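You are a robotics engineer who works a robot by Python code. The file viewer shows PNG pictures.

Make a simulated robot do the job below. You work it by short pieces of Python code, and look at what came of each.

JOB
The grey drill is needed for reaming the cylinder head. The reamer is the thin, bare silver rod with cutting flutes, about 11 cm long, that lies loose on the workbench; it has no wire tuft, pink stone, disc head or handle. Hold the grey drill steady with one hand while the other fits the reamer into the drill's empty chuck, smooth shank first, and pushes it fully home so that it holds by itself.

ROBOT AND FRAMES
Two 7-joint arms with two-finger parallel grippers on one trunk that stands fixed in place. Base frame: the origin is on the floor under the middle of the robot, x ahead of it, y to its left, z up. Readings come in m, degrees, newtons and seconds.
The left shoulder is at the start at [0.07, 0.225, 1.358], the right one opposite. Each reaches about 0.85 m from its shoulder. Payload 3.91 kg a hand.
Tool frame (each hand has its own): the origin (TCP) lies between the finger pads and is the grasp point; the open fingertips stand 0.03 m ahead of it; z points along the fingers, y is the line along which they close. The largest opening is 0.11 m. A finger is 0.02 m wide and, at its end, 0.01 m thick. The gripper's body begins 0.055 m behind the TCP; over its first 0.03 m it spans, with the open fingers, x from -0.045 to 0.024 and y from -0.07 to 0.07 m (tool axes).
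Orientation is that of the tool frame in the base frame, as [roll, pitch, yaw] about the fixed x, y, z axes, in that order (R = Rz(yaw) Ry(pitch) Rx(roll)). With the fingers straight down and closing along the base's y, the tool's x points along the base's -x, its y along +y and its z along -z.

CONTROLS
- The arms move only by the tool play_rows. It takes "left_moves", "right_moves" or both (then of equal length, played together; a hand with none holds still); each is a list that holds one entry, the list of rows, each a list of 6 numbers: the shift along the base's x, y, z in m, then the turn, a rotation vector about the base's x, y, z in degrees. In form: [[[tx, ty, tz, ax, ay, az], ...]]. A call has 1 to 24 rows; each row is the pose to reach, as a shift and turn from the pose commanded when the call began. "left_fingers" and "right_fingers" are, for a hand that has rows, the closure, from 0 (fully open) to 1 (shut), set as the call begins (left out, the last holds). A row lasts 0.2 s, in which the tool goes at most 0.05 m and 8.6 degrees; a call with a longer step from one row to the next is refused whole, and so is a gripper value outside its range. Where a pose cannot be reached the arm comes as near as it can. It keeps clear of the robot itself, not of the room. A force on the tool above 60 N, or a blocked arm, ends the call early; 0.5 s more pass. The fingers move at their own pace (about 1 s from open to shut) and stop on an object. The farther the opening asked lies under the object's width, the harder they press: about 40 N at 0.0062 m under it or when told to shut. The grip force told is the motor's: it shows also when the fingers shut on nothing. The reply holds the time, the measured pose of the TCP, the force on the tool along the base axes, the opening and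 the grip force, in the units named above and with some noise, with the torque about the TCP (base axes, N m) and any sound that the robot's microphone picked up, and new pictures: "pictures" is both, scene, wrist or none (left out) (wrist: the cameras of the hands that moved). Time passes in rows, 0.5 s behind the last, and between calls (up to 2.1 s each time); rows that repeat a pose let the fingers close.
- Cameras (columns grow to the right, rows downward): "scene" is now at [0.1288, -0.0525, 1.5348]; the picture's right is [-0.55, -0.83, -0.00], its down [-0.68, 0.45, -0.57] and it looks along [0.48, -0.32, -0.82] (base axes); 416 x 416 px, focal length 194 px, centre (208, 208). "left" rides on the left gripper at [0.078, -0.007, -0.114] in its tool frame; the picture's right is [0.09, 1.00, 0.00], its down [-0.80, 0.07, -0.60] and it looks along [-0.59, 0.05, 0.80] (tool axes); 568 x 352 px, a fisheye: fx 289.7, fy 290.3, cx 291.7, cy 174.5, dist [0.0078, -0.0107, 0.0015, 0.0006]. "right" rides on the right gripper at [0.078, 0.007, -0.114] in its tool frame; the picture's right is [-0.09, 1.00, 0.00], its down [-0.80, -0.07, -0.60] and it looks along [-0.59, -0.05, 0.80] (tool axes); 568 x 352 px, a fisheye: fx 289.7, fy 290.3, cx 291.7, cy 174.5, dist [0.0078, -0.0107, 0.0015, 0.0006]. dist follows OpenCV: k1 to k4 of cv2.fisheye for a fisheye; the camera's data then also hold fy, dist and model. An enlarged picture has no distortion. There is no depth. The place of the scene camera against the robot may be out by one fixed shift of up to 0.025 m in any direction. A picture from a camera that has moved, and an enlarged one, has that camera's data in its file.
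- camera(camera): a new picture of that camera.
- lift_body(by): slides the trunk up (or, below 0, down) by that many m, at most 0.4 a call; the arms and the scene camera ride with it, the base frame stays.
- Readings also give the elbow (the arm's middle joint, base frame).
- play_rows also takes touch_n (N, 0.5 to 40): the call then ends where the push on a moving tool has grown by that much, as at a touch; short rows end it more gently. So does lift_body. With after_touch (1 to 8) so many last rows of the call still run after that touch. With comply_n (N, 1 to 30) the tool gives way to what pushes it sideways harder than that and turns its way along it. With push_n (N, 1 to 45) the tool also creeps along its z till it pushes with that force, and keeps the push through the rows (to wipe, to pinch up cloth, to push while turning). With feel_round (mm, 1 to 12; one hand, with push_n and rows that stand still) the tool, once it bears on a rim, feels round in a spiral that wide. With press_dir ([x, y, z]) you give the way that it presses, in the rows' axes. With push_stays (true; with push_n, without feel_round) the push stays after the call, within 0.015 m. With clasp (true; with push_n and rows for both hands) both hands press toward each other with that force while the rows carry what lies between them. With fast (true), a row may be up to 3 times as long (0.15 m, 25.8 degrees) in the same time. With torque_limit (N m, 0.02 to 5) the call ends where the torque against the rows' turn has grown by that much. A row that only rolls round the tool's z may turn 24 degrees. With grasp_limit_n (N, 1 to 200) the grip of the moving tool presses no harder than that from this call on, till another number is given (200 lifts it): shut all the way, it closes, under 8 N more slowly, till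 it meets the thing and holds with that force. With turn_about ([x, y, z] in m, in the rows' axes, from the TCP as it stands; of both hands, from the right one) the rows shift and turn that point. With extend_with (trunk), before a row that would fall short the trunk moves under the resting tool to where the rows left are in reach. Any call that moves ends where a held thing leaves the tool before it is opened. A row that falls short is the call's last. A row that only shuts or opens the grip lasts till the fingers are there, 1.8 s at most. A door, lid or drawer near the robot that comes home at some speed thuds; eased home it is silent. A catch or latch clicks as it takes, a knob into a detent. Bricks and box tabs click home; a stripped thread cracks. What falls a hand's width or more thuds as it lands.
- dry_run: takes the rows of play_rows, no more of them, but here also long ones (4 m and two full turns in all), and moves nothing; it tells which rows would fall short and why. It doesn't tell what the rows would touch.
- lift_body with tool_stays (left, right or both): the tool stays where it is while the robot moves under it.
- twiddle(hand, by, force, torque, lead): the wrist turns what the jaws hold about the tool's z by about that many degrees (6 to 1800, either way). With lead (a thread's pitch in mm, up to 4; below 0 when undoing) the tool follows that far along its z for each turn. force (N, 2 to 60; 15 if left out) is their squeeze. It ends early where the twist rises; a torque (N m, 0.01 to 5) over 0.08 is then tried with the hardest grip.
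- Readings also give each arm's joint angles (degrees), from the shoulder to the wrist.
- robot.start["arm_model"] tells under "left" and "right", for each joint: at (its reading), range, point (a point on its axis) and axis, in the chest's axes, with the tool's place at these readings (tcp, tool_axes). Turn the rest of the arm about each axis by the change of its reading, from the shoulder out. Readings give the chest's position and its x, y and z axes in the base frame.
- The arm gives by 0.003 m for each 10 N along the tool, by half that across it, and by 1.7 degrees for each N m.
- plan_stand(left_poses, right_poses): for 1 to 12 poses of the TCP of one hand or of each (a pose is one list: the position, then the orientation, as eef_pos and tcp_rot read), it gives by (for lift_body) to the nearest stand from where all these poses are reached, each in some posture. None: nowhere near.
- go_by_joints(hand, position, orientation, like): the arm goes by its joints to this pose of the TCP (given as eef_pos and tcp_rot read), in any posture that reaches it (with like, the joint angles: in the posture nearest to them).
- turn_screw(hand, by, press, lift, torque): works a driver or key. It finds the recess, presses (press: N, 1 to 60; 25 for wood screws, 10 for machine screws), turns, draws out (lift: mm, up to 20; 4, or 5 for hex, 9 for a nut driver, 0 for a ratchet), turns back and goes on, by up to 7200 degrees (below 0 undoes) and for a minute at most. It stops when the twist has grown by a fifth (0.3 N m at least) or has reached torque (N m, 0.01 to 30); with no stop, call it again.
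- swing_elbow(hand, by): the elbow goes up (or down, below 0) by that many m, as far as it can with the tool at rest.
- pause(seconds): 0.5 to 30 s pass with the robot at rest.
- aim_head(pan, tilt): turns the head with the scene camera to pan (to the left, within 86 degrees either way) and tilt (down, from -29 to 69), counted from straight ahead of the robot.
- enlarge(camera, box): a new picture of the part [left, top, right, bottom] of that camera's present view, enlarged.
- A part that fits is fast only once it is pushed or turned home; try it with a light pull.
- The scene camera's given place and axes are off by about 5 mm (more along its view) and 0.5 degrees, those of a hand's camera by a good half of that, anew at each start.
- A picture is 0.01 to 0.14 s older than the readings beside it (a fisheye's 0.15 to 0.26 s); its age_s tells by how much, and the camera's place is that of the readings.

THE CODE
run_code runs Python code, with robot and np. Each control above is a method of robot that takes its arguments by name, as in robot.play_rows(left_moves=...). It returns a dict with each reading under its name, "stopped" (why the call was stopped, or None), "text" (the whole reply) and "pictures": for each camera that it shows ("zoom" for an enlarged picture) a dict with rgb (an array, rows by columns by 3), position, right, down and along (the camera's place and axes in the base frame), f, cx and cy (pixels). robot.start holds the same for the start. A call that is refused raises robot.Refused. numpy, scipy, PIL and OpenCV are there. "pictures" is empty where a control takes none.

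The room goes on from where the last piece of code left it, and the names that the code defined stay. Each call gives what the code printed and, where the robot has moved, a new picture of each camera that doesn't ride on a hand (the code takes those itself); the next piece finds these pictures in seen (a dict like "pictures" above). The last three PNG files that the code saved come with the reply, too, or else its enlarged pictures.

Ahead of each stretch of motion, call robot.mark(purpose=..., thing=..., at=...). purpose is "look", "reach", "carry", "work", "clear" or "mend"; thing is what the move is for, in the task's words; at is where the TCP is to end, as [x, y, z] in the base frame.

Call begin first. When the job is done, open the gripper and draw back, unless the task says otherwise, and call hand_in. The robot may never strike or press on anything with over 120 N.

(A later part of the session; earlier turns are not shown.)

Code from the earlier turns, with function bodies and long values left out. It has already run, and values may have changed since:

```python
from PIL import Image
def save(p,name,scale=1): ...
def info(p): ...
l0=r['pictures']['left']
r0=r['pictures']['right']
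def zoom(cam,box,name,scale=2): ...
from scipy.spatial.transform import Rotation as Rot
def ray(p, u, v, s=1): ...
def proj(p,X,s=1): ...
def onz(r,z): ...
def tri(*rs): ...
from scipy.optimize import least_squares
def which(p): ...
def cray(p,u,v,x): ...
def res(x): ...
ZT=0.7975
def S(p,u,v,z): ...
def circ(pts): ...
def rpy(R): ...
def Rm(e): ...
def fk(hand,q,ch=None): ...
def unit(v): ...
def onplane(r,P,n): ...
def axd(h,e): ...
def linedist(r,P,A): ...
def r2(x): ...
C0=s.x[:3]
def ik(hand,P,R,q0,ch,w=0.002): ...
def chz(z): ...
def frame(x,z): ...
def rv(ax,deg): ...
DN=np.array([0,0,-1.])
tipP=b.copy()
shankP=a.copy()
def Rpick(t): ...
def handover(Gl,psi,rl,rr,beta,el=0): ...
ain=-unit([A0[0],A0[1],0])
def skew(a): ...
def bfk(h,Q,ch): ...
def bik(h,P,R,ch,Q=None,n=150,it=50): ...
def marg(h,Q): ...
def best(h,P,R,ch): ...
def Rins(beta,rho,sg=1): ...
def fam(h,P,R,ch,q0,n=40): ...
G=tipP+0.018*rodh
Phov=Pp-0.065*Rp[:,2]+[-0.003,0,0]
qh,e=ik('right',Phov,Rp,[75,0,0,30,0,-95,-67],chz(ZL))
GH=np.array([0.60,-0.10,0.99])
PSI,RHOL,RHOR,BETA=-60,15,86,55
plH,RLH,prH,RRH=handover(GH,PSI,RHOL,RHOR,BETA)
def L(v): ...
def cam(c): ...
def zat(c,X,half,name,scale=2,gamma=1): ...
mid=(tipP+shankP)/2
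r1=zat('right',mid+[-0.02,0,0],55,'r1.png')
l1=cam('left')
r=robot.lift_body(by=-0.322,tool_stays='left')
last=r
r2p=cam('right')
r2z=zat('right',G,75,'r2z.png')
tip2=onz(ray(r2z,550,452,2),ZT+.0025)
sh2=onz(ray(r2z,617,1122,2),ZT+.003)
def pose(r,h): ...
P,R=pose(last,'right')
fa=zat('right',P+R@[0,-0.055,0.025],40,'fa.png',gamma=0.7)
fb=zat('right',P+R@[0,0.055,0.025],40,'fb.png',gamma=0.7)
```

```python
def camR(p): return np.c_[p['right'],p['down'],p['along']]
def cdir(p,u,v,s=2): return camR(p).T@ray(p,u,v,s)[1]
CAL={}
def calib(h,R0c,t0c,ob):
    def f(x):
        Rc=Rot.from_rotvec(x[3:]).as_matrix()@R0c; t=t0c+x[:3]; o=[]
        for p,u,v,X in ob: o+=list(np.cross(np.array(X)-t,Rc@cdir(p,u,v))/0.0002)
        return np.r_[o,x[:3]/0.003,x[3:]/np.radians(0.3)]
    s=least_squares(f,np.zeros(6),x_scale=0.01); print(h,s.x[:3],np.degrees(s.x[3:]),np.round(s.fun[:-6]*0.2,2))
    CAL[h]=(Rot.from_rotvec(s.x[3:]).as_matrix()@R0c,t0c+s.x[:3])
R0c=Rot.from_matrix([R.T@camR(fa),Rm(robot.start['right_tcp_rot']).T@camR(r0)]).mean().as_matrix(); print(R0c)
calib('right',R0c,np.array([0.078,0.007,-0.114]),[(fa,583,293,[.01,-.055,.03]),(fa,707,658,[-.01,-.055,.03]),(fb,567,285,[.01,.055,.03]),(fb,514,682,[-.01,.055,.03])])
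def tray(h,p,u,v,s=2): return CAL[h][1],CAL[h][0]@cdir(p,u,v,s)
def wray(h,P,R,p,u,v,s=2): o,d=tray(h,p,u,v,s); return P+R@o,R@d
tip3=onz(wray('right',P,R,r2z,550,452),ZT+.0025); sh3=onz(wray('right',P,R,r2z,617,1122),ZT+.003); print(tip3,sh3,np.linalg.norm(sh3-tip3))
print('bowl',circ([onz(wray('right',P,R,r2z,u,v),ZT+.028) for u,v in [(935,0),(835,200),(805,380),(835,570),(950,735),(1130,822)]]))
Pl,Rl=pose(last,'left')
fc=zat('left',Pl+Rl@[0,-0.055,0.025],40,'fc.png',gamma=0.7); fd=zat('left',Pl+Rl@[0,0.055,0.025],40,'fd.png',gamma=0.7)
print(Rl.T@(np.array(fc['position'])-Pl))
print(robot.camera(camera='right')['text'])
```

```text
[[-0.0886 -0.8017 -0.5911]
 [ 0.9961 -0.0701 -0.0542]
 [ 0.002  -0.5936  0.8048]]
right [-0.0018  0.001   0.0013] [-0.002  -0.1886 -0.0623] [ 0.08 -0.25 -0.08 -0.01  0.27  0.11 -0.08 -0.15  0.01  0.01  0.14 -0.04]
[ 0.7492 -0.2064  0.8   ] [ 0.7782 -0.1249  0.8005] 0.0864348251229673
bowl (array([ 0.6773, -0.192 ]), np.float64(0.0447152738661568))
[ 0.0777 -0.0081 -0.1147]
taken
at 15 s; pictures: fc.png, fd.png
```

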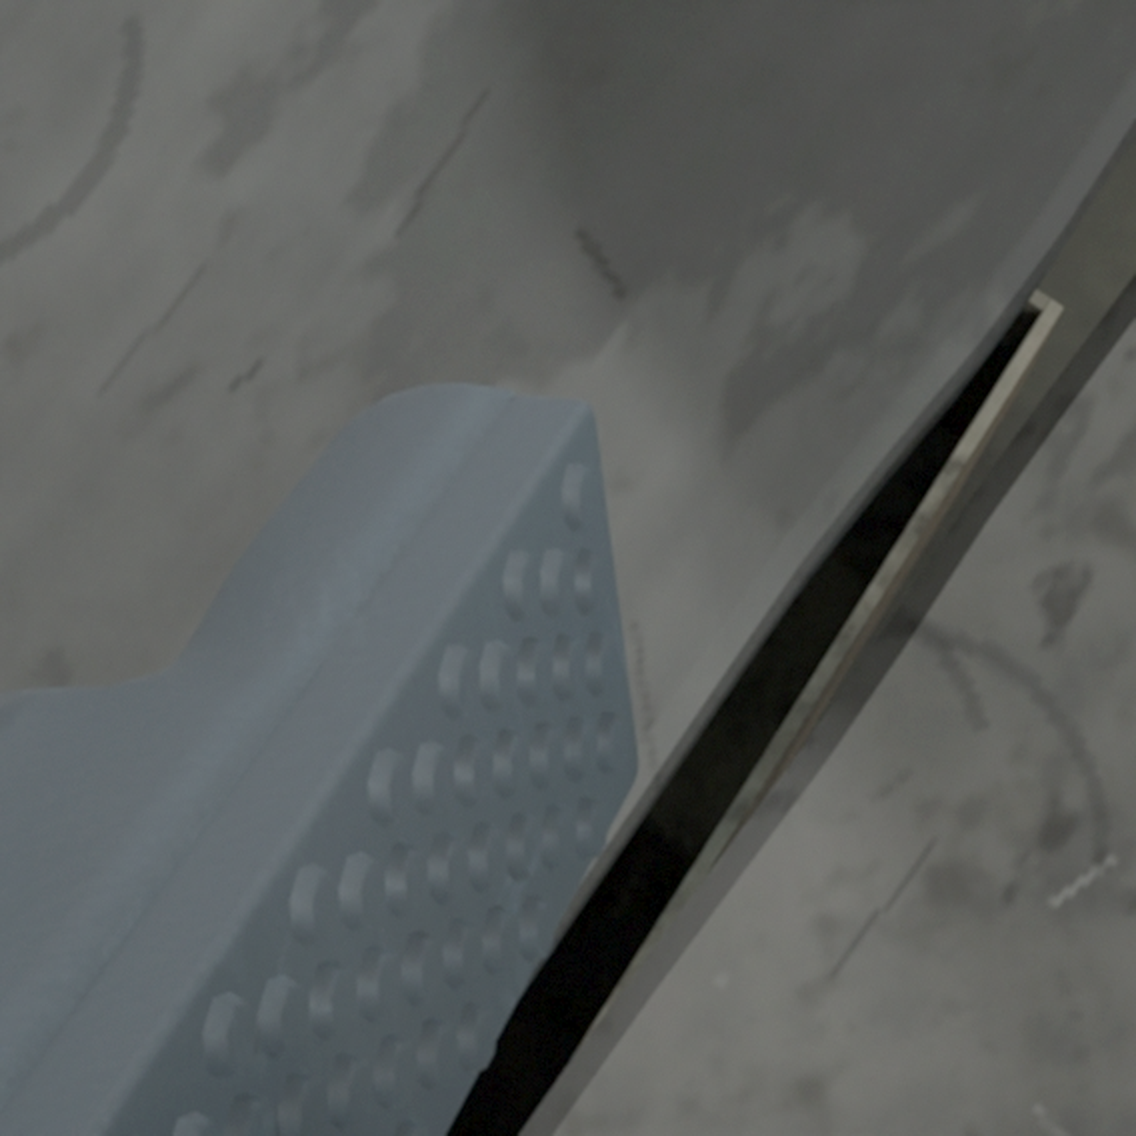

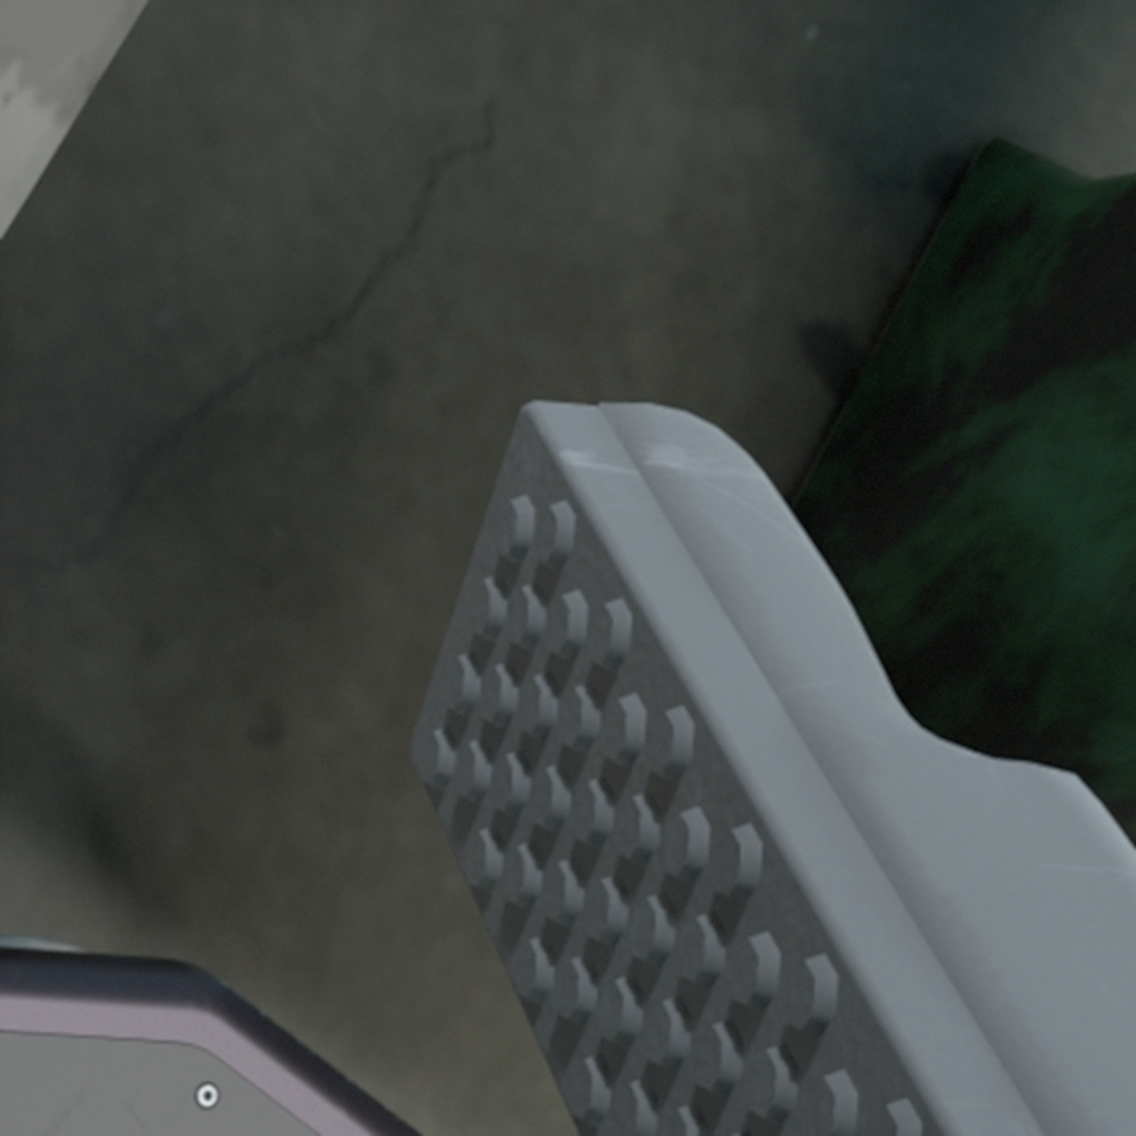

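```python
R0l=Rot.from_matrix([Rl.T@camR(fc),Rm(robot.start['left_tcp_rot']).T@camR(l0)]).mean().as_matrix()
calib('left',R0l,np.array([0.078,-0.007,-0.114]),[(fc,592,401,[.01,-.055,.03]),(fc,640,772,[-.01,-.055,.03]),(fd,526,401,[.01,.055,.03]),(fd,409,759,[-.01,.055,.03])])
rodh=unit((sh3-tip3)*[1,1,0]); G=tip3+0.016*rodh
def rotv(R1,R0): return np.degrees(Rot.from_matrix(R1@R0.T).as_rotvec())
for t in (5,5.5,6,6.5,7,7.5):
    Rg=Rpick(t); Pg=G-0.0288*Rg[:,2]
    r=robot.dry_run(right_moves=[[L(np.r_[Pg-P,rotv(Rg,R)]*k) for k in (0.33,0.66,1)]]); 
    q,e=ik('right',Phov+(Pg-P),Rg,qh,chz(1.035)); print(t,Pg,r['text'],np.round(q),round(e,2))
```

```text
left [0.0024 0.0001 0.0004] [ 0.1617 -0.1276 -0.1177] [ 0.07 -0.35 -0.08 -0.01  0.4   0.13  0.01 -0.2   0.09 -0.09  0.14 -0.12]
5 [ 0.7522 -0.1905  0.8287] right hand would fall short: row 3 (row 3: the arm is stretched; short by 0.008 m and 0.0 degrees; no clear posture reaches the last pose from here; it does with the tool turned by [-10.0, -28.0, 0.0] degrees about the base axes; with extend_with the robot looks for a place from which the rows are in reach) [ 84.  -3.  -2.   7.   0. -87. -67.] 1.58
5.5 [ 0.752  -0.1904  0.8287] every row is in reach [ 84.  -3.  -3.   7.   0. -86. -67.] 0.41
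6 [ 0.7518 -0.1903  0.8286] every row is in reach [ 81.  -3.  -3.  14.  -0. -89. -66.] 0.0
6.5 [ 0.7515 -0.1902  0.8286] every row is in reach [ 79.  -3.  -3.  18.  -0. -90. -66.] 0.0
7 [ 0.7513 -0.1901  0.8286] every row is in reach [ 77.  -3.  -4.  21.  -0. -91. -66.] 0.0
7.5 [ 0.7511 -0.19    0.8286] every row is in reach [ 76.  -3.  -4.  23.  -0. -92. -66.] 0.0
at 15 s; pictures: scene
```

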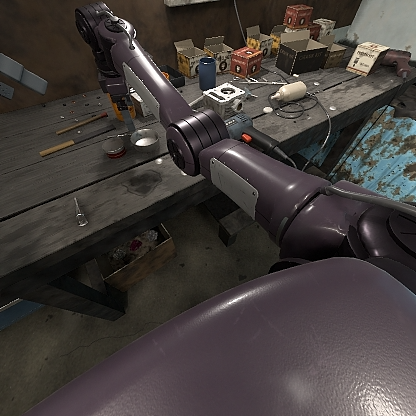

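```python
CMD={'right':(P.copy(),R.copy()),'left':(Pl.copy(),Rl.copy())}
def ease(n): t=np.arange(1,n+1)/n; return 0.5*t+0.5*(3*t**2-2*t**3)
def line(h,P1,R1,ks):
    P0,R0=CMD[h]; return [(P0+(P1-P0)*k,Rot.from_rotvec(np.radians(rotv(R1,R0))*k).as_matrix()@R0) for k in ks]
def torows(h,poses):
    P0,R0=CMD[h]; return [[L(np.r_[p-P0,rotv(r_,R0)]) for p,r_ in poses]]
def show(r,hs=('left','right')):
    print('t',r['t'],'stopped',r['stopped'],'chest',r['chest position'])
    for h in hs: print(h,r[h+'_eef_pos'],r[h+'_tcp_rot'],'F',r[h+'_ft_force'],'T',r[h+'_torque'],'open',r[h+'_opening'],r[h+'_grip_force'],'q',r[h+'_joint angles'],'el',r[h+'_elbow'])
    for k in r:
        if k not in robot.start: print('  *',k,r[k])
def play(paths,dry=False,**kw):
    global last
    args={h+'_moves':torows(h,p) for h,p in paths.items()}
    if dry: return robot.dry_run(**args)['text']
    r=robot.play_rows(**args,**kw); last=r
    for h,p in paths.items(): CMD[h]=(p[-1][0].copy(),p[-1][1].copy()) if not r['stopped'] else pose(r,h)
    show(r); return r
Rg=Rpick(6.5); Pg=G-0.0288*Rg[:,2]
robot.mark(purpose='reach',thing='reamer',at=L(Pg))
r=play({'right':line('right',Pg-0.009*Rg[:,2],Rg,[.03,.07,.12,.18,.25,.33,.42,.53,.68,.83,.94,1])},right_fingers=0.873)
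P,R=pose(last,'right'); print(CMD['right'][0])
r3z=zat('right',G,75,'r3z.png',gamma=0.8); print(R.T@(np.array(r3z['position'])-P))
s3=zat('scene',G,20,'s3.png')
```

```text
t 17.4 stopped None chest [0.007, 0.0001, 1.0361]
left [0.5602, 0.0105, 1.0754] [162.1, -33.5, -50.0] F [-0.8, 0.3, 0.3] T [0.0, -0.01, -0.01] open 0.11 0.0 q [114.5, 25.3, -79.1, 71.9, -80.9, 32.1, -85.1] el [0.3201, 0.3334, 1.1574]
right [0.7495, -0.1892, 0.8372] [-173.8, 0.1, -109.1] F [0.3, 0.6, 0.0] T [0.01, 0.0, 0.01] open 0.0146 0.1 q [79.8, -2.3, -2.4, 17.8, -8.5, -91.5, -59.6] el [0.366, -0.2126, 1.0021]
  * right joints allow a turn about the tool's z of [250.0, -120.0]
[ 0.7506 -0.1899  0.8376]
[ 0.0782  0.0051 -0.1154]
at 17 s; pictures: scene, r3z.png, s3.png
```

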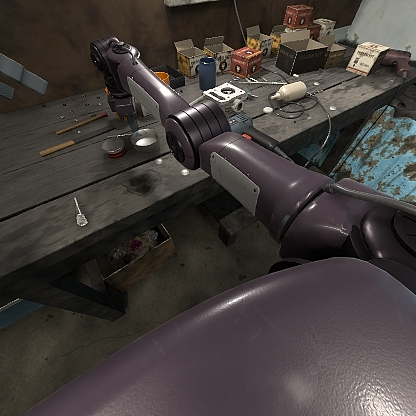

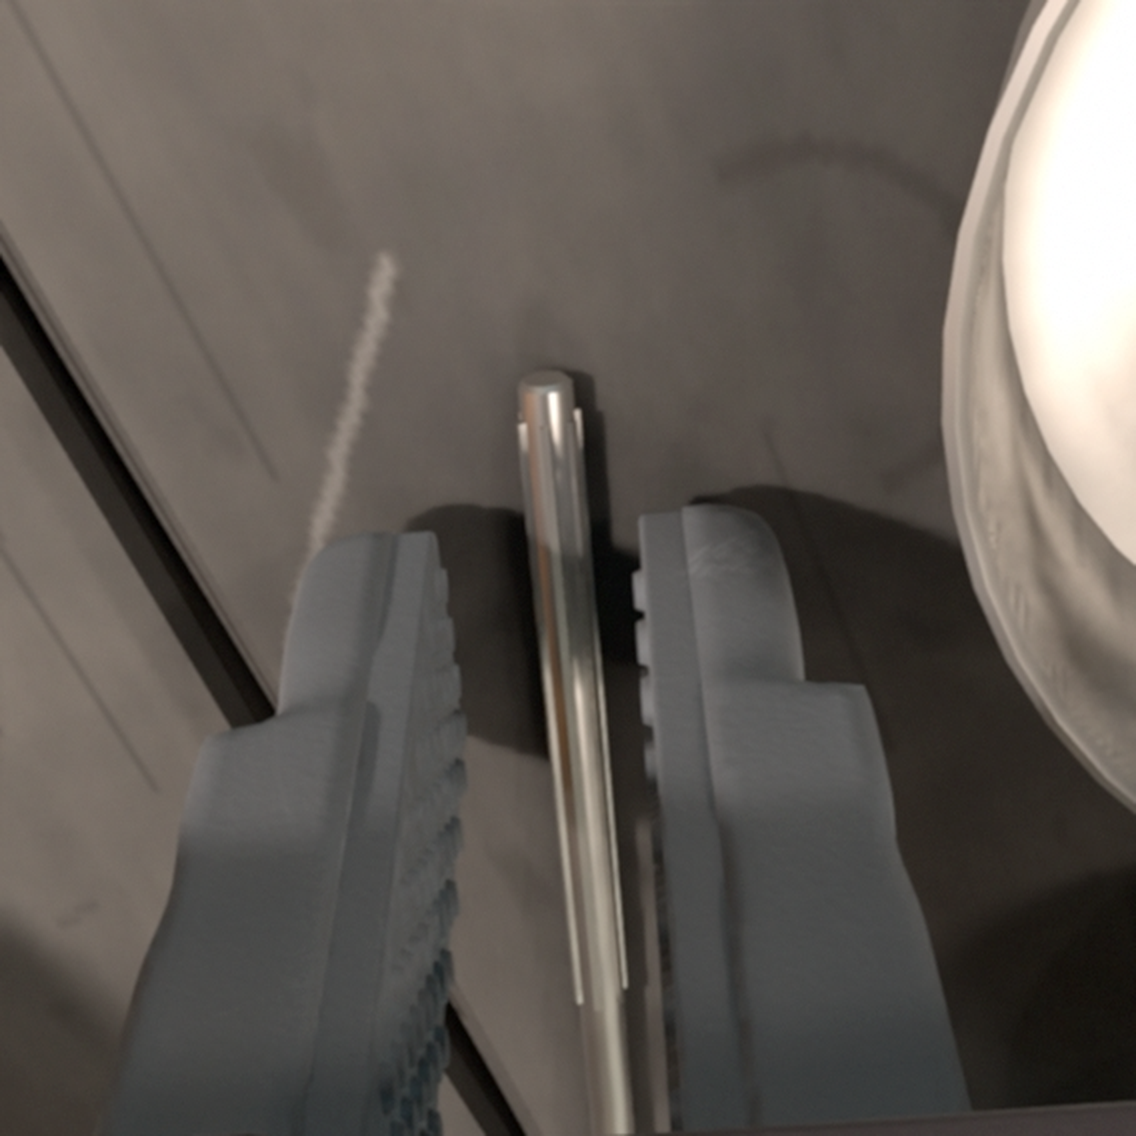

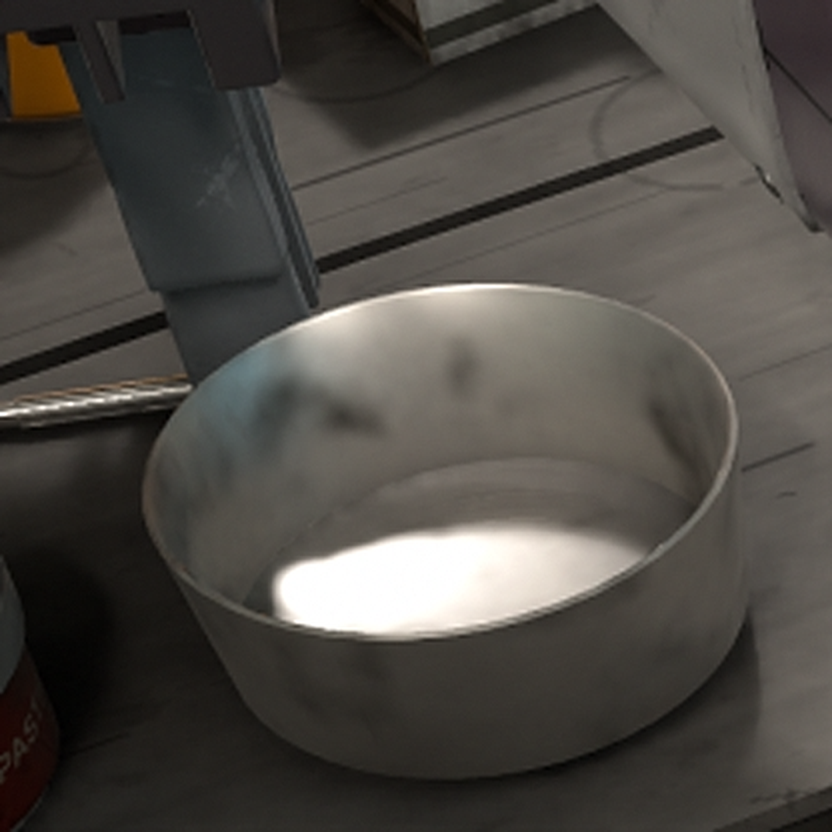

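```python
t4=onz(wray('right',P,R,r3z,546,381),ZT+.0025); n4=onz(wray('right',P,R,r3z,602,995),ZT+.0028)
print(R.T@(t4-P),R.T@(n4-P),t4,n4)
G4=t4+0.016*unit(n4-t4); d=G4-0.0288*R[:,2]-P; print('shift',d)
P1=CMD['right'][0]+d
path=line('right',P1+[0,0,0.003],Rg,[.5,1])+[(P1+[0,0,0.003-0.001*k],Rg) for k in range(1,9)]
r=play({'right':path},touch_n=3)
P,R=pose(last,'right')
r4z=zat('right',G,50,'r4z.png',gamma=0.8)
```

```text
[0.0181 0.0015 0.0372] [-0.0424  0.0012  0.0371] [ 0.746 -0.207  0.8  ] [ 0.766  -0.15    0.8003]
shift [-0.0011 -0.0018 -0.0085]
t 18.9 stopped stopped in row 5 (right hand): the force on the tool changed by as much as was asked; the commanded pose now lies on the row's line, as far along as the tool got chest [0.0069, 0.0001, 1.036]
left [0.561, 0.0109, 1.0756] [162.1, -33.5, -49.9] F [-0.5, 0.0, -0.3] T [-0.01, 0.03, 0.0] open 0.11 0.1 q [114.5, 25.3, -79.1, 71.9, -80.9, 32.1, -85.1] el [0.3201, 0.3334, 1.1574]
right [0.75, -0.1918, 0.8317] [-173.9, 0.1, -109.1] F [-0.8, 0.4, 0.3] T [0.0, 0.03, -0.01] open 0.0147 0.4 q [78.3, -2.0, -2.3, 19.6, -9.2, -91.9, -59.2] el [0.3679, -0.2146, 0.9928]
  * right joints allow a turn about the tool's z of [260.0, -120.0]
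  * stopped in row 5 (right hand) the force on the tool changed by as much as was asked; the commanded pose now lies on the row's line, as far along as the tool got
at 19 s; pictures: scene, r4z.png
```

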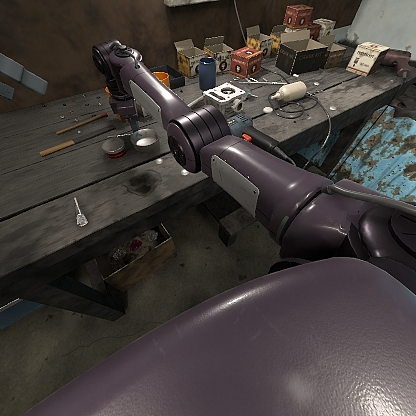

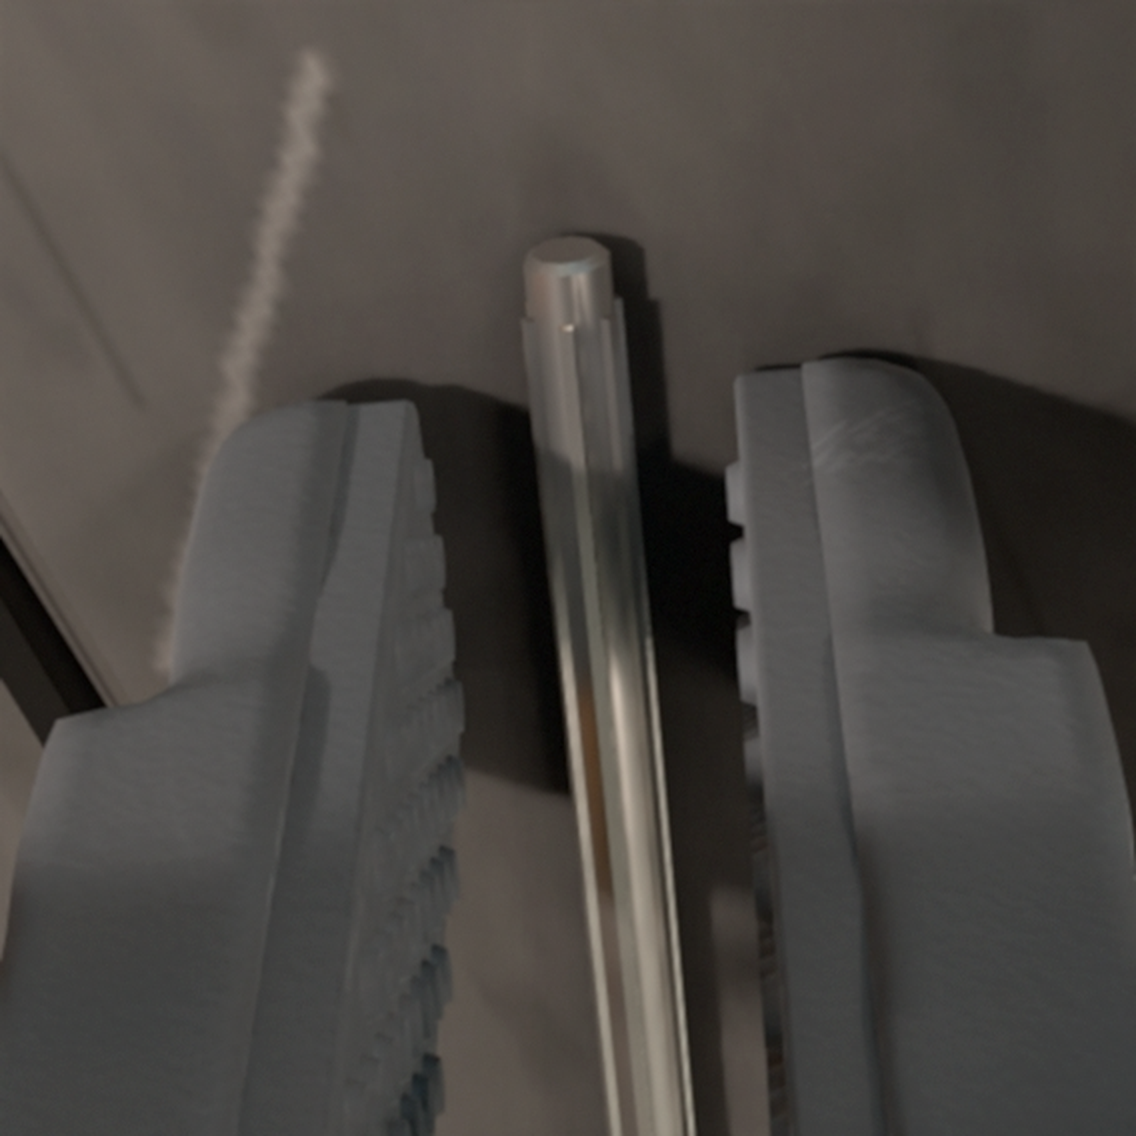

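```python
P0,R0=CMD['right']
r=play({'right':[(P0+[0,0,-dz],R0) for dz in (0.001,0.0014,0.0018,0.0018)]},right_fingers=1.0)
P,R=pose(last,'right')
r5z=zat('right',G,50,'r5z.png',gamma=0.8)
```

```text
t 19.8 stopped None chest [0.0064, 0.0002, 1.0361]
left [0.5607, 0.0107, 1.0759] [162.1, -33.5, -50.0] F [-1.8, 1.0, 0.1] T [0.02, 0.02, 0.02] open 0.11 0.1 q [114.5, 25.2, -79.2, 71.9, -80.8, 32.1, -85.2] el [0.3201, 0.3334, 1.1574]
right [0.7492, -0.1912, 0.8308] [-173.5, 0.0, -109.2] F [-1.1, 0.3, 2.6] T [0.08, -0.01, -0.04] open 0.004 39.7 q [77.1, -1.9, -2.6, 21.7, -9.6, -92.4, -58.6] el [0.3681, -0.214, 0.9896]
  * right joints allow a turn about the tool's z of [260.0, -120.0]
at 20 s; pictures: scene, r5z.png
```

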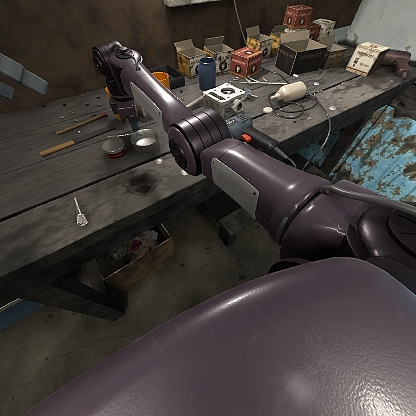

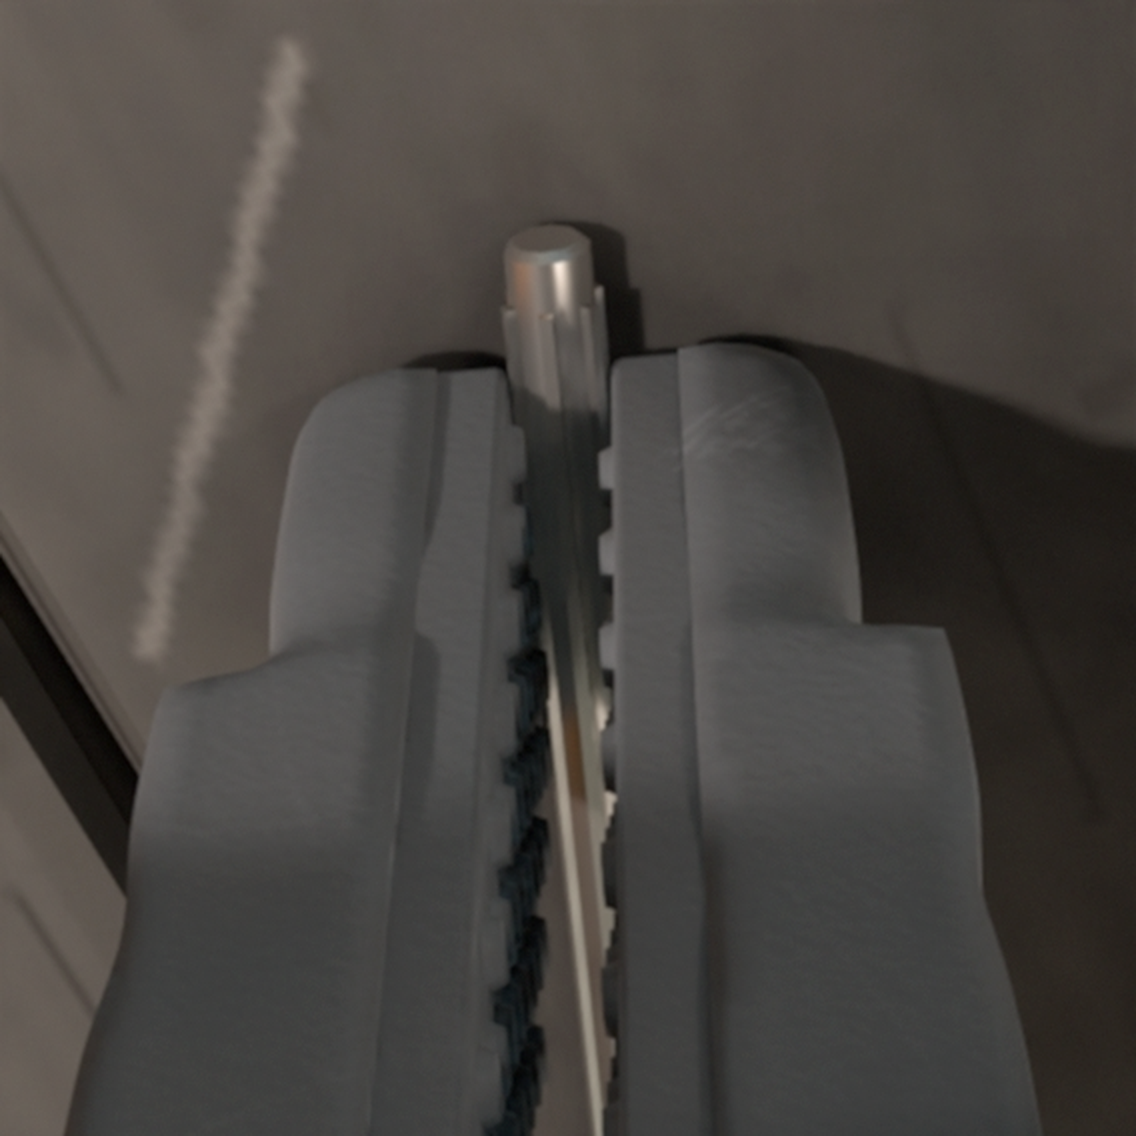

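```python
robot.mark(purpose='carry',thing='reamer',at=L(prH))
P0,R0=CMD['right']
r=play({'right':line('right',P0+[-0.004,0.001,0.035],R0,[.1,.3,.6,.85,1])})
P,R=pose(last,'right')
r6z=zat('right',P+R@[0,0,0.029],50,'r6z.png',gamma=0.8)
s6=zat('scene',P+R@[-0.04,0,0.029],22,'s6.png')
```

```text
t 21.4 stopped None chest [0.0071, 0.0001, 1.0361]
left [0.561, 0.0108, 1.0757] [162.1, -33.5, -49.9] F [-1.0, -0.3, 0.7] T [0.03, -0.01, 0.02] open 0.11 0.0 q [114.5, 25.3, -79.1, 71.9, -80.9, 32.1, -85.1] el [0.3201, 0.3334, 1.1574]
right [0.7443, -0.1901, 0.8646] [-173.5, -0.1, -109.2] F [0.5, -0.3, -0.4] T [0.01, -0.02, 0.0] open 0.004 39.4 q [77.2, -2.1, -1.5, 26.8, -10.9, -97.9, -57.7] el [0.3658, -0.2156, 0.9915]
  * right joints allow a turn about the tool's z of [50.0, -130.0]
at 21 s; pictures: scene, r6z.png, s6.png
```

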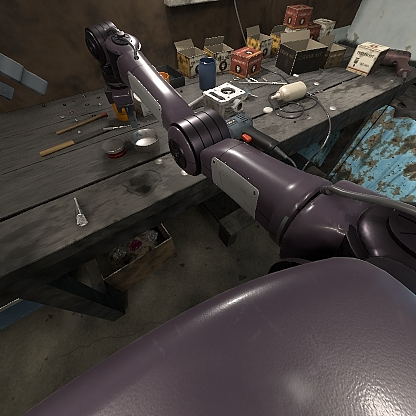

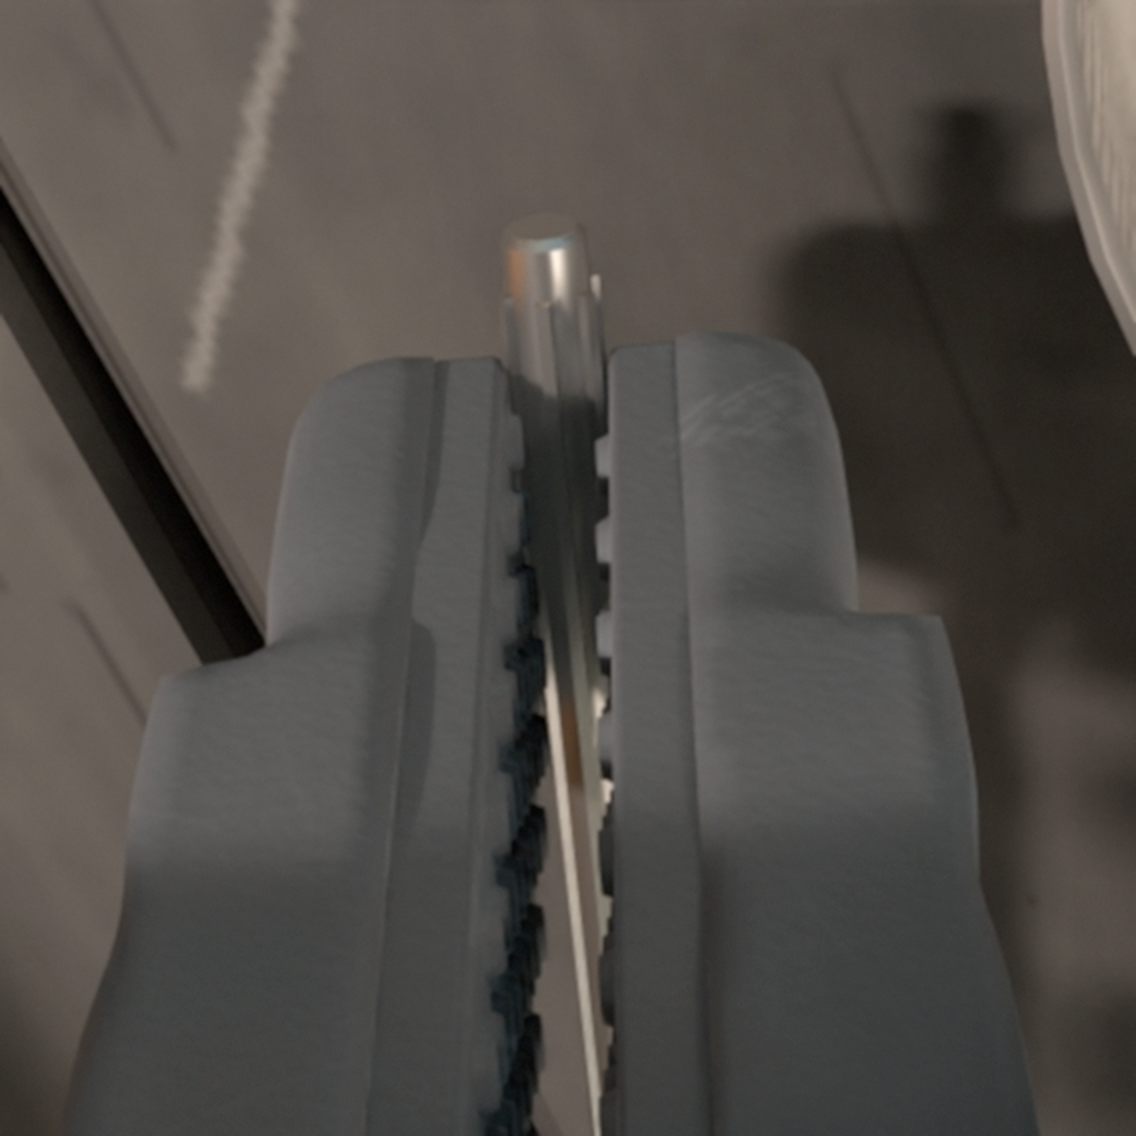

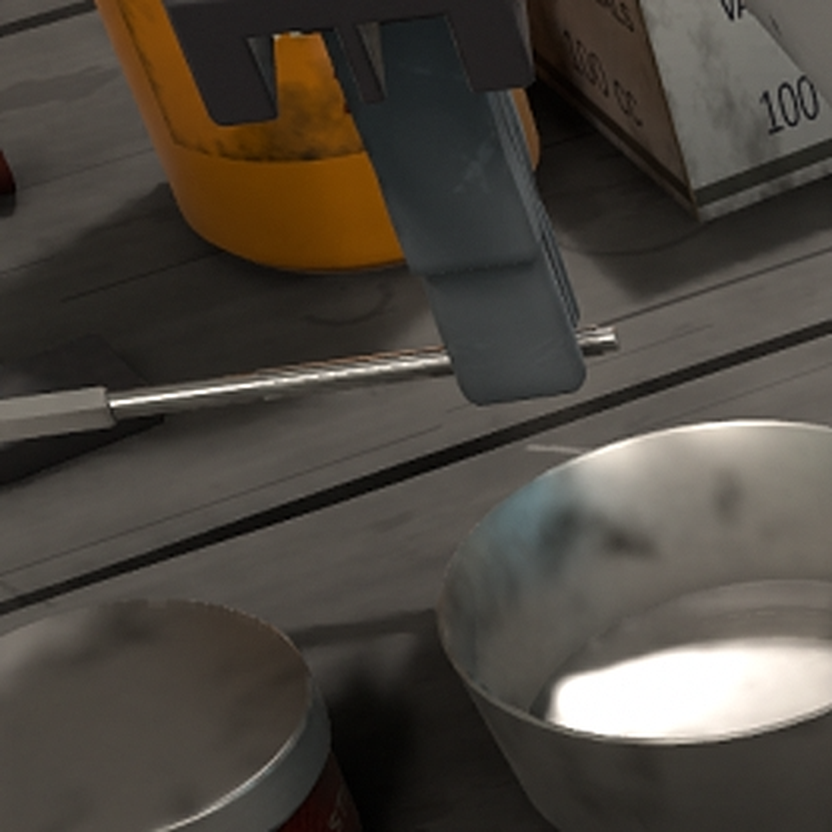

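```python
r=robot.lift_body(by=0.145,tool_stays='left'); last=r; show(r)
CMD['right']=(CMD['right'][0]+[0,0,0.145],CMD['right'][1]); print(CMD['right'][0])
P,R=pose(last,'right')
s7=zat('scene',P+R@[-0.042,0,0.029],30,'s7.png')
s7b=zat('scene',P+R@[-0.085,0,0.029],14,'s7b.png')
qn=np.array(last['right_joint angles']); ch=np.array(last['chest position'])
plH,RLH,prH,RRH=handover(GH,PSI,RHOL,RHOR,BETA)
m,qe,el=fam('right',prH,RRH,ch,[10,5,0,110,-20,-25,100]); print(prH,m,np.round(qe),el)
ts=np.linspace(0,1,11)[:,None]; p,T,Ps,_=bfk('right',qn+(qe-qn)*ts,ch)
for i in range(11): print(p[i],'shank',p[i]+T[i]@[-0.1,0,0.029],'z',T[i][:,2])
pa=line('right',prH,RRH,ease(22))
print(np.linalg.norm(rotv(RRH,R)),play({'right':pa},dry=True))
for p_,T_ in pa[::3]: print(p_,'shank',p_+T_@[-0.1,0,0.029],'z',T_[:,2])
```

```text
t 24.1 stopped None chest [0.0061, 0.0003, 1.1831]
left [0.5609, 0.0105, 1.0751] [162.1, -33.5, -50.0] F [0.9, -0.4, -0.3] T [0.0, -0.02, -0.03] open 0.11 0.0 q [97.6, 33.2, -80.8, 87.3, -67.9, 20.1, -83.2] el [0.3298, 0.3725, 1.2207]
right [0.7452, -0.1911, 1.0092] [-173.4, -0.3, -109.2] F [-0.5, -0.5, -0.5] T [-0.03, 0.02, 0.0] open 0.004 39.9 q [77.6, -1.8, -1.2, 25.9, -13.7, -97.5, -55.3] el [0.3653, -0.2143, 1.1368]
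[ 0.746  -0.1908  1.0099]
[ 0.5574 -0.083   0.992 ] 25.289512594583528 [ -5.   3.  -2. 119. -31. -24. 104.] [ 0.0679 -0.2343  0.8829]
[ 0.7417 -0.1885  1.0136] shank [ 0.7777 -0.0952  0.9845] z [ 0.1096 -0.0407 -0.9932]
[ 0.7571 -0.1837  0.9826] shank [ 0.8178 -0.1004  0.9678] z [ 0.2493 -0.0055 -0.9684]
[ 0.7651 -0.1778  0.9572] shank [ 0.844  -0.1099  0.9609] z [ 0.382   0.0343 -0.9235]
[ 0.7653 -0.1705  0.9378] shank [ 0.8548 -0.1226  0.9609] z [ 0.5044  0.0788 -0.8599]
[ 0.7577 -0.1617  0.9249] shank [ 0.8506 -0.137   0.9648] z [ 0.6135  0.1282 -0.7793]
[ 0.7421 -0.1514  0.9187] shank [ 0.8327 -0.1515  0.97  ] z [ 0.7065  0.1825 -0.6838]
[ 0.7188 -0.1397  0.9196] shank [ 0.8039 -0.164   0.9745] z [ 0.7812  0.2414 -0.5758]
[ 0.6881 -0.1265  0.9275] shank [ 0.767  -0.1724  0.9777] z [ 0.8355  0.3041 -0.4578]
[ 0.6505 -0.1124  0.9423] shank [ 0.7249 -0.1747  0.9801] z [ 0.8678  0.3693 -0.3324]
[ 0.6066 -0.0977  0.9639] shank [ 0.6797 -0.1693  0.9834] z [ 0.8774  0.435  -0.2022]
[ 0.5574 -0.083   0.992 ] shank [ 0.6324 -0.1552  0.99  ] z [ 0.8639  0.4988 -0.0698]
146.77718512647968 right hand would fall short: row 13, 14, 15, 16, 17, 18, 19, 20, 21, 22 (row 13: the arm would meet the robot's body; short by 0.014 m and 10.0 degrees; another posture of the arm reaches the last pose; with extend_with the robot looks for a place from which the rows are in reach)
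[ 0.7411 -0.188   1.0094] shank [ 0.7807 -0.0948  0.9852] z [ 0.0958  0.0116 -0.9953]
[ 0.7206 -0.1763  1.0075] shank [ 0.7766 -0.0887  1.0012] z [ 0.0955  0.2002 -0.9751]
[ 0.6934 -0.1608  1.0049] shank [ 0.7689 -0.0904  1.0189] z [ 0.1479  0.4306 -0.8903]
[ 0.6624 -0.143   1.002 ] shank [ 0.754 -0.103  1.031] z [ 0.2722  0.6299 -0.7274]
[ 0.6304 -0.1248  0.9989] shank [ 0.7291 -0.1226  1.0319] z [ 0.4499  0.7299 -0.5147]
[ 0.6003 -0.1076  0.9961] shank [ 0.6957 -0.1409  1.0213] z [ 0.6336  0.7096 -0.3082]
[ 0.575  -0.0931  0.9937] shank [ 0.6603 -0.1517  1.0048] z [ 0.7782  0.6086 -0.1551]
[ 0.5574 -0.083   0.992 ] shank [ 0.6324 -0.1552  0.99  ] z [ 0.8639  0.4988 -0.0698]
at 24 s; pictures: scene, s7.png, s7b.png
```

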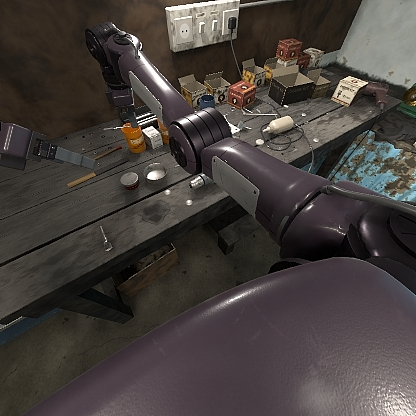

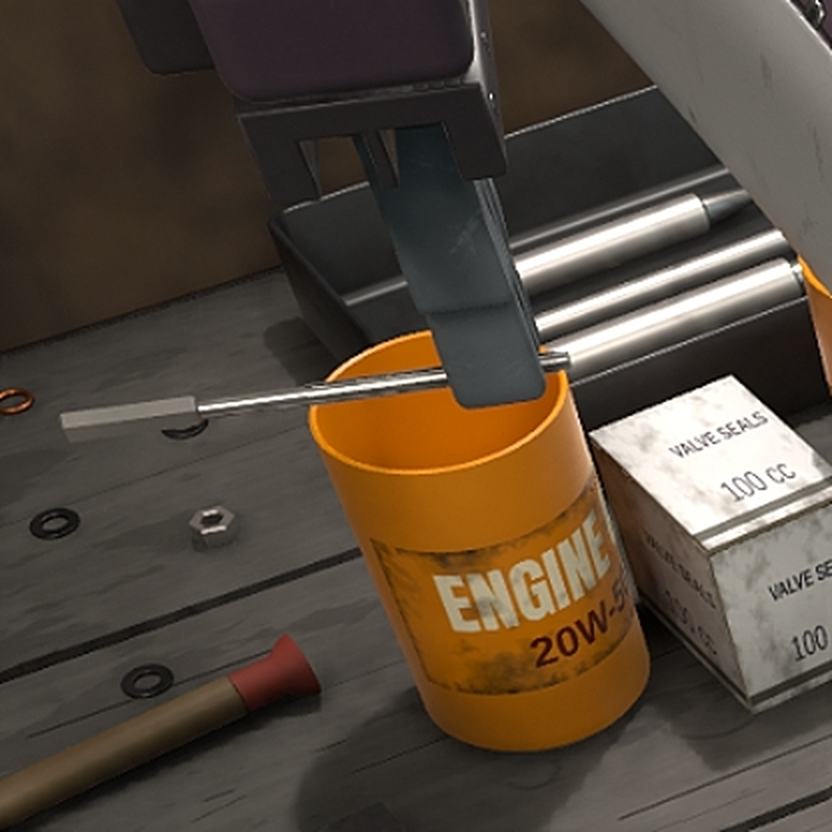

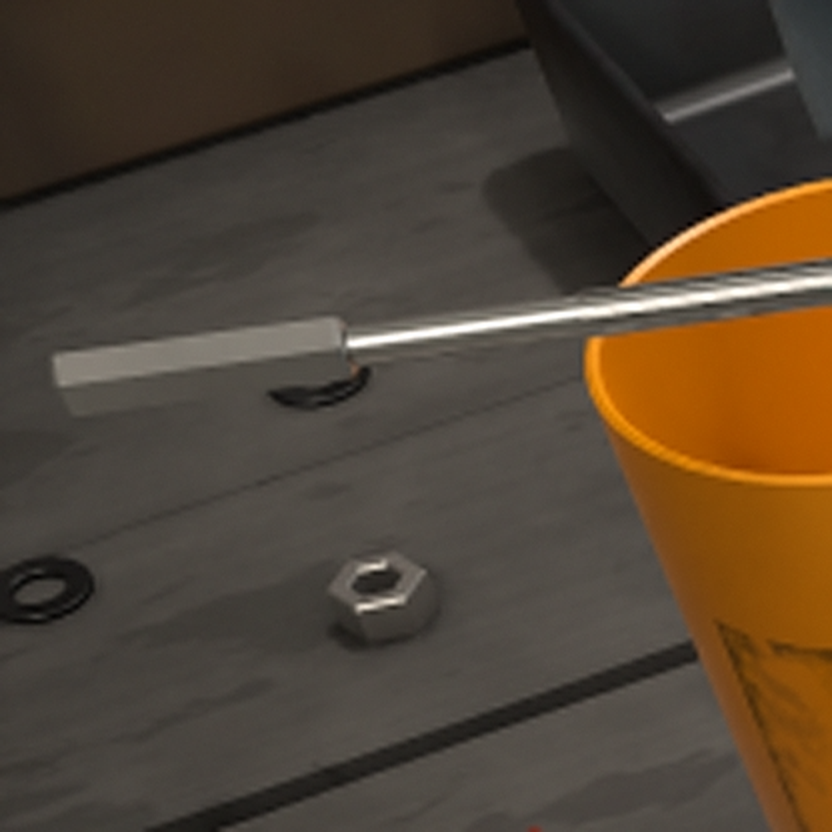

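```python
def handover2(Gl,psi,rl,rr,beta,gap=0.040,zl0=0.017):
    a_=axd(psi,0); nl=rv(a_,-rl)@DN; nr=rv(a_,rr)@DN
    zl_=a_*np.cos(np.radians(beta))+nl*np.sin(np.radians(beta))
    return Gl-zl0*zl_,frame(a_,zl_),Gl-gap*a_-0.0288*nr,frame(-a_,nr)
def mkpaths(GH,psi,rl,rr,beta,n=24):
    plH,RLH,prH,RRH=handover2(GH,psi,rl,rr,beta)
    m,qe,el=fam('right',prH,RRH,ch,[10,5,0,110,-20,-25,100])
    t=np.arange(1,n+1)/n; ks=0.75*t+0.25*(3*t**2-2*t**3)
    p,T,Ps,_=bfk('right',qn+(qe-qn)*np.r_[0,ks][:,None],ch)
    P0,R0=CMD['right']; dR=np.radians(rotv(R0,T[0]))
    pr=[]
    for i,k in enumerate(ks):
        lin=P0+(prH-P0)*k; pj=p[i+1]+(P0-p[0])*(1-k); pos=0.6*lin+0.4*pj; pos[2]=lin[2]
        pr.append((pos,Rot.from_rotvec(dR*(1-k)).as_matrix()@T[i+1]))
    pl=line('left',plH-0.06*RLH[:,2],RLH,ks**2)
    return pl,pr,(plH,RLH,prH,RRH),qe
for GH_,psi,rl,rr in (([0.62,-0.10,0.99],-60,10,85),([0.63,-0.11,0.99],-65,10,85),([0.62,-0.10,0.99],-55,15,80)):
    pl,pr,H,qe=mkpaths(np.array(GH_),psi,rl,rr,50)
    print(GH_,psi,np.round(qe),max(np.linalg.norm(rotv(pr[i+1][1],pr[i][1])) for i in range(23)),play({'left':pl,'right':pr},dry=True))
    pl2=pl[1::2]+[(H[0],H[1])]; pr2=pr[1::2]+[pr[-1]]
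    print('   grasp:',play({'left':pl2,'right':pr2},dry=True))
    RI=Rins(50,0); RD=frame(-ain,rv(ain,8)@DN); PD=C0+ain*0.15+[0,0,0.012]
    pl3=pl2+[pl2[-1]]*3+[(C0-ain*0.09-0.017*RI[:,2],RI),(C0-ain*0.025-0.017*RI[:,2],RI)]
    pr3=pr2+[(H[2]-0.04*H[3][:,2],H[3]),(PD+[0,0,0.08],RD)]+[(PD,RD)]*3
    print('   all:',play({'left':pl3,'right':pr3},dry=True))
```

```text
[0.62, -0.1, 0.99] -60 [ -0.   7.  -5. 116. -28. -24. 107.] 7.625505886689058 every row is in reach
   grasp: every row is in reach
   all: right hand would fall short: row 15, 16, 17, 18 (row 15: joint 5, 7 at its end (1 is at the shoulder); short by 0.141 m and 46.0 degrees; another posture of the arm reaches the last pose; with extend_with the robot looks for a place from which the rows are in reach)
[0.63, -0.11, 0.99] -65 [  0.   7.  -9. 115. -19. -26. 104.] 7.679883429953283 every row is in reach
   grasp: every row is in reach
   all: right hand would fall short: row 15, 16, 17, 18 (row 15: joint 5, 7 at its end (1 is at the shoulder); short by 0.145 m and 47.0 degrees; another posture of the arm reaches the last pose; with extend_with the robot looks for a place from which the rows are in reach)
[0.62, -0.1, 0.99] -55 [  4.   6.  -0. 115. -42. -29. 114.] 7.514469128585025 right hand would fall short: row 17 (row 17: the arm would meet the robot's body; short by 0.011 m and 7.0 degrees; another posture of the arm reaches the last pose; with extend_with the robot looks for a place from which the rows are in reach)
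   grasp: right hand would fall short: row 9 (row 9: the arm would meet the robot's body; short by 0.024 m and 14.0 degrees; another posture of the arm reaches the last pose; with extend_with the robot looks for a place from which the rows are in reach)
   all: right hand would fall short: row 9, 15, 16, 17, 18 (row 9: the arm would meet the robot's body; short by 0.024 m and 14.0 degrees; another posture of the arm reaches the last pose; with extend_with the robot looks for a place from which the rows are in reach)
at 24 s; pictures: scene
```

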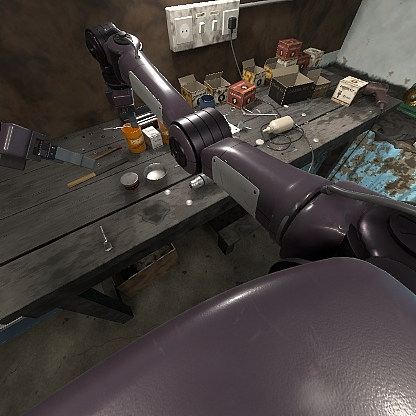

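```python
from scipy.spatial import cKDTree
def box(x0,x1,y0,y1,z0,z1,st=0.004):
    g=np.meshgrid(*[np.linspace(a_,b_,max(2,int(abs(b_-a_)/st)+1)) for a_,b_ in ((x0,x1),(y0,y1),(z0,z1))]); return np.stack([k.ravel() for k in g],1)
def grip_pts(op):
    h=op/2; o=[box(-.045,.024,-.07,.07,-.1,-.055,.007),box(-.045,.045,-.045,.045,-.23,-.1,.012),box(.055,.115,-.03,.03,-.15,-.095,.008)]
    for s_ in (1,-1): o+=[box(-.01,.01,s_*h,s_*(h+.01),.01,.03,.002),box(-.011,.011,s_*h,s_*(h+.015),-.055,.01,.003)]
    return np.vstack(o)
def gap(A,B,opa,opb):
    a_=grip_pts(opa)@A[1].T+A[0]; b_=grip_pts(opb)@B[1].T+B[0]; return cKDTree(a_).query(b_)[0].min()
GH=np.array([0.63,-0.11,0.99]); pl,pr,H,qe=mkpaths(GH,-65,10,85,50)
gs=[round(gap(pl[i],pr[i],0.11 if i<9 else 0.018,0.004),3) for i in range(24)]; print(gs, gap((H[0],H[1]),pr[-1],0.018,0.004),gap((H[0],H[1]),pr[-1],0.004,0.004))
if min(gs)>0.012:
    robot.mark(purpose='carry',thing='reamer',at=L(H[2]))
    r=play({'left':pl,'right':pr},left_fingers=0.84)
    l2=cam('left'); save(l2,'l2.png',2)
    l2z=zat('left',GH,80,'l2z.png',gamma=0.8)
    s8=zat('scene',GH,25,'s8.png',gamma=0.8)
```

```text
[np.float64(0.142), np.float64(0.136), np.float64(0.13), np.float64(0.124), np.float64(0.117), np.float64(0.111), np.float64(0.105), np.float64(0.099), np.float64(0.095), np.float64(0.091), np.float64(0.079), np.float64(0.067), np.float64(0.056), np.float64(0.045), np.float64(0.036), np.float64(0.028), np.float64(0.02), np.float64(0.013), np.float64(0.01), np.float64(0.015), np.float64(0.028), np.float64(0.021), np.float64(0.015), np.float64(0.014)] 0.0021222289200015466 0.0037662223996155035
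at 24 s; pictures: none, as the robot has not moved
```

```python
kk=np.r_[np.zeros(17),ease(7)]
pl=line('left',H[0]-0.07*H[1][:,2],H[1],kk)
gs=[float(round(gap(pl[i],pr[i],0.11 if i<9 else 0.018,0.004),3)) for i in range(24)]; print(gs)
dr=play({'left':pl,'right':pr},dry=True); print(dr)
if min(gs)>0.018 and dr.startswith('every'):
    robot.mark(purpose='carry',thing='reamer',at=L(H[2]))
    r=play({'left':pl,'right':pr},left_fingers=0.84)
    l2=cam('left'); save(l2,'l2.png',2)
    l2z=zat('left',GH,80,'l2z.png',gamma=0.8)
    s8=zat('scene',GH,25,'s8.png',gamma=0.8)
```

```text
[0.142, 0.136, 0.131, 0.125, 0.12, 0.115, 0.11, 0.107, 0.105, 0.105, 0.097, 0.09, 0.082, 0.075, 0.069, 0.063, 0.06, 0.05, 0.037, 0.024, 0.028, 0.037, 0.025, 0.022]
every row is in reach
t 30.6 stopped None chest [0.0051, -0.0001, 1.1813]
left [0.6157, -0.0553, 1.055] [166.9, -39.4, -56.6] F [0.5, -0.6, 0.8] T [0.0, 0.04, 0.01] open 0.0179 0.0 q [96.4, 19.6, -85.2, 70.1, -59.7, 19.4, -92.9] el [0.3556, 0.3067, 1.2147]
right [0.5837, -0.0869, 0.993] [95.4, -0.2, 114.9] F [0.1, 1.1, 0.1] T [0.01, 0.0, 0.02] open 0.004 40.2 q [-2.2, -7.4, -0.6, 116.0, -27.4, -29.9, 94.1] el [0.0779, -0.1893, 0.884]
  * left joints allow a turn about the tool's z of [120.0, -280.0]
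  * right joints allow a turn about the tool's z of [0.0, -320.0]
at 31 s; pictures: scene, l2.png, l2z.png, s8.png
```

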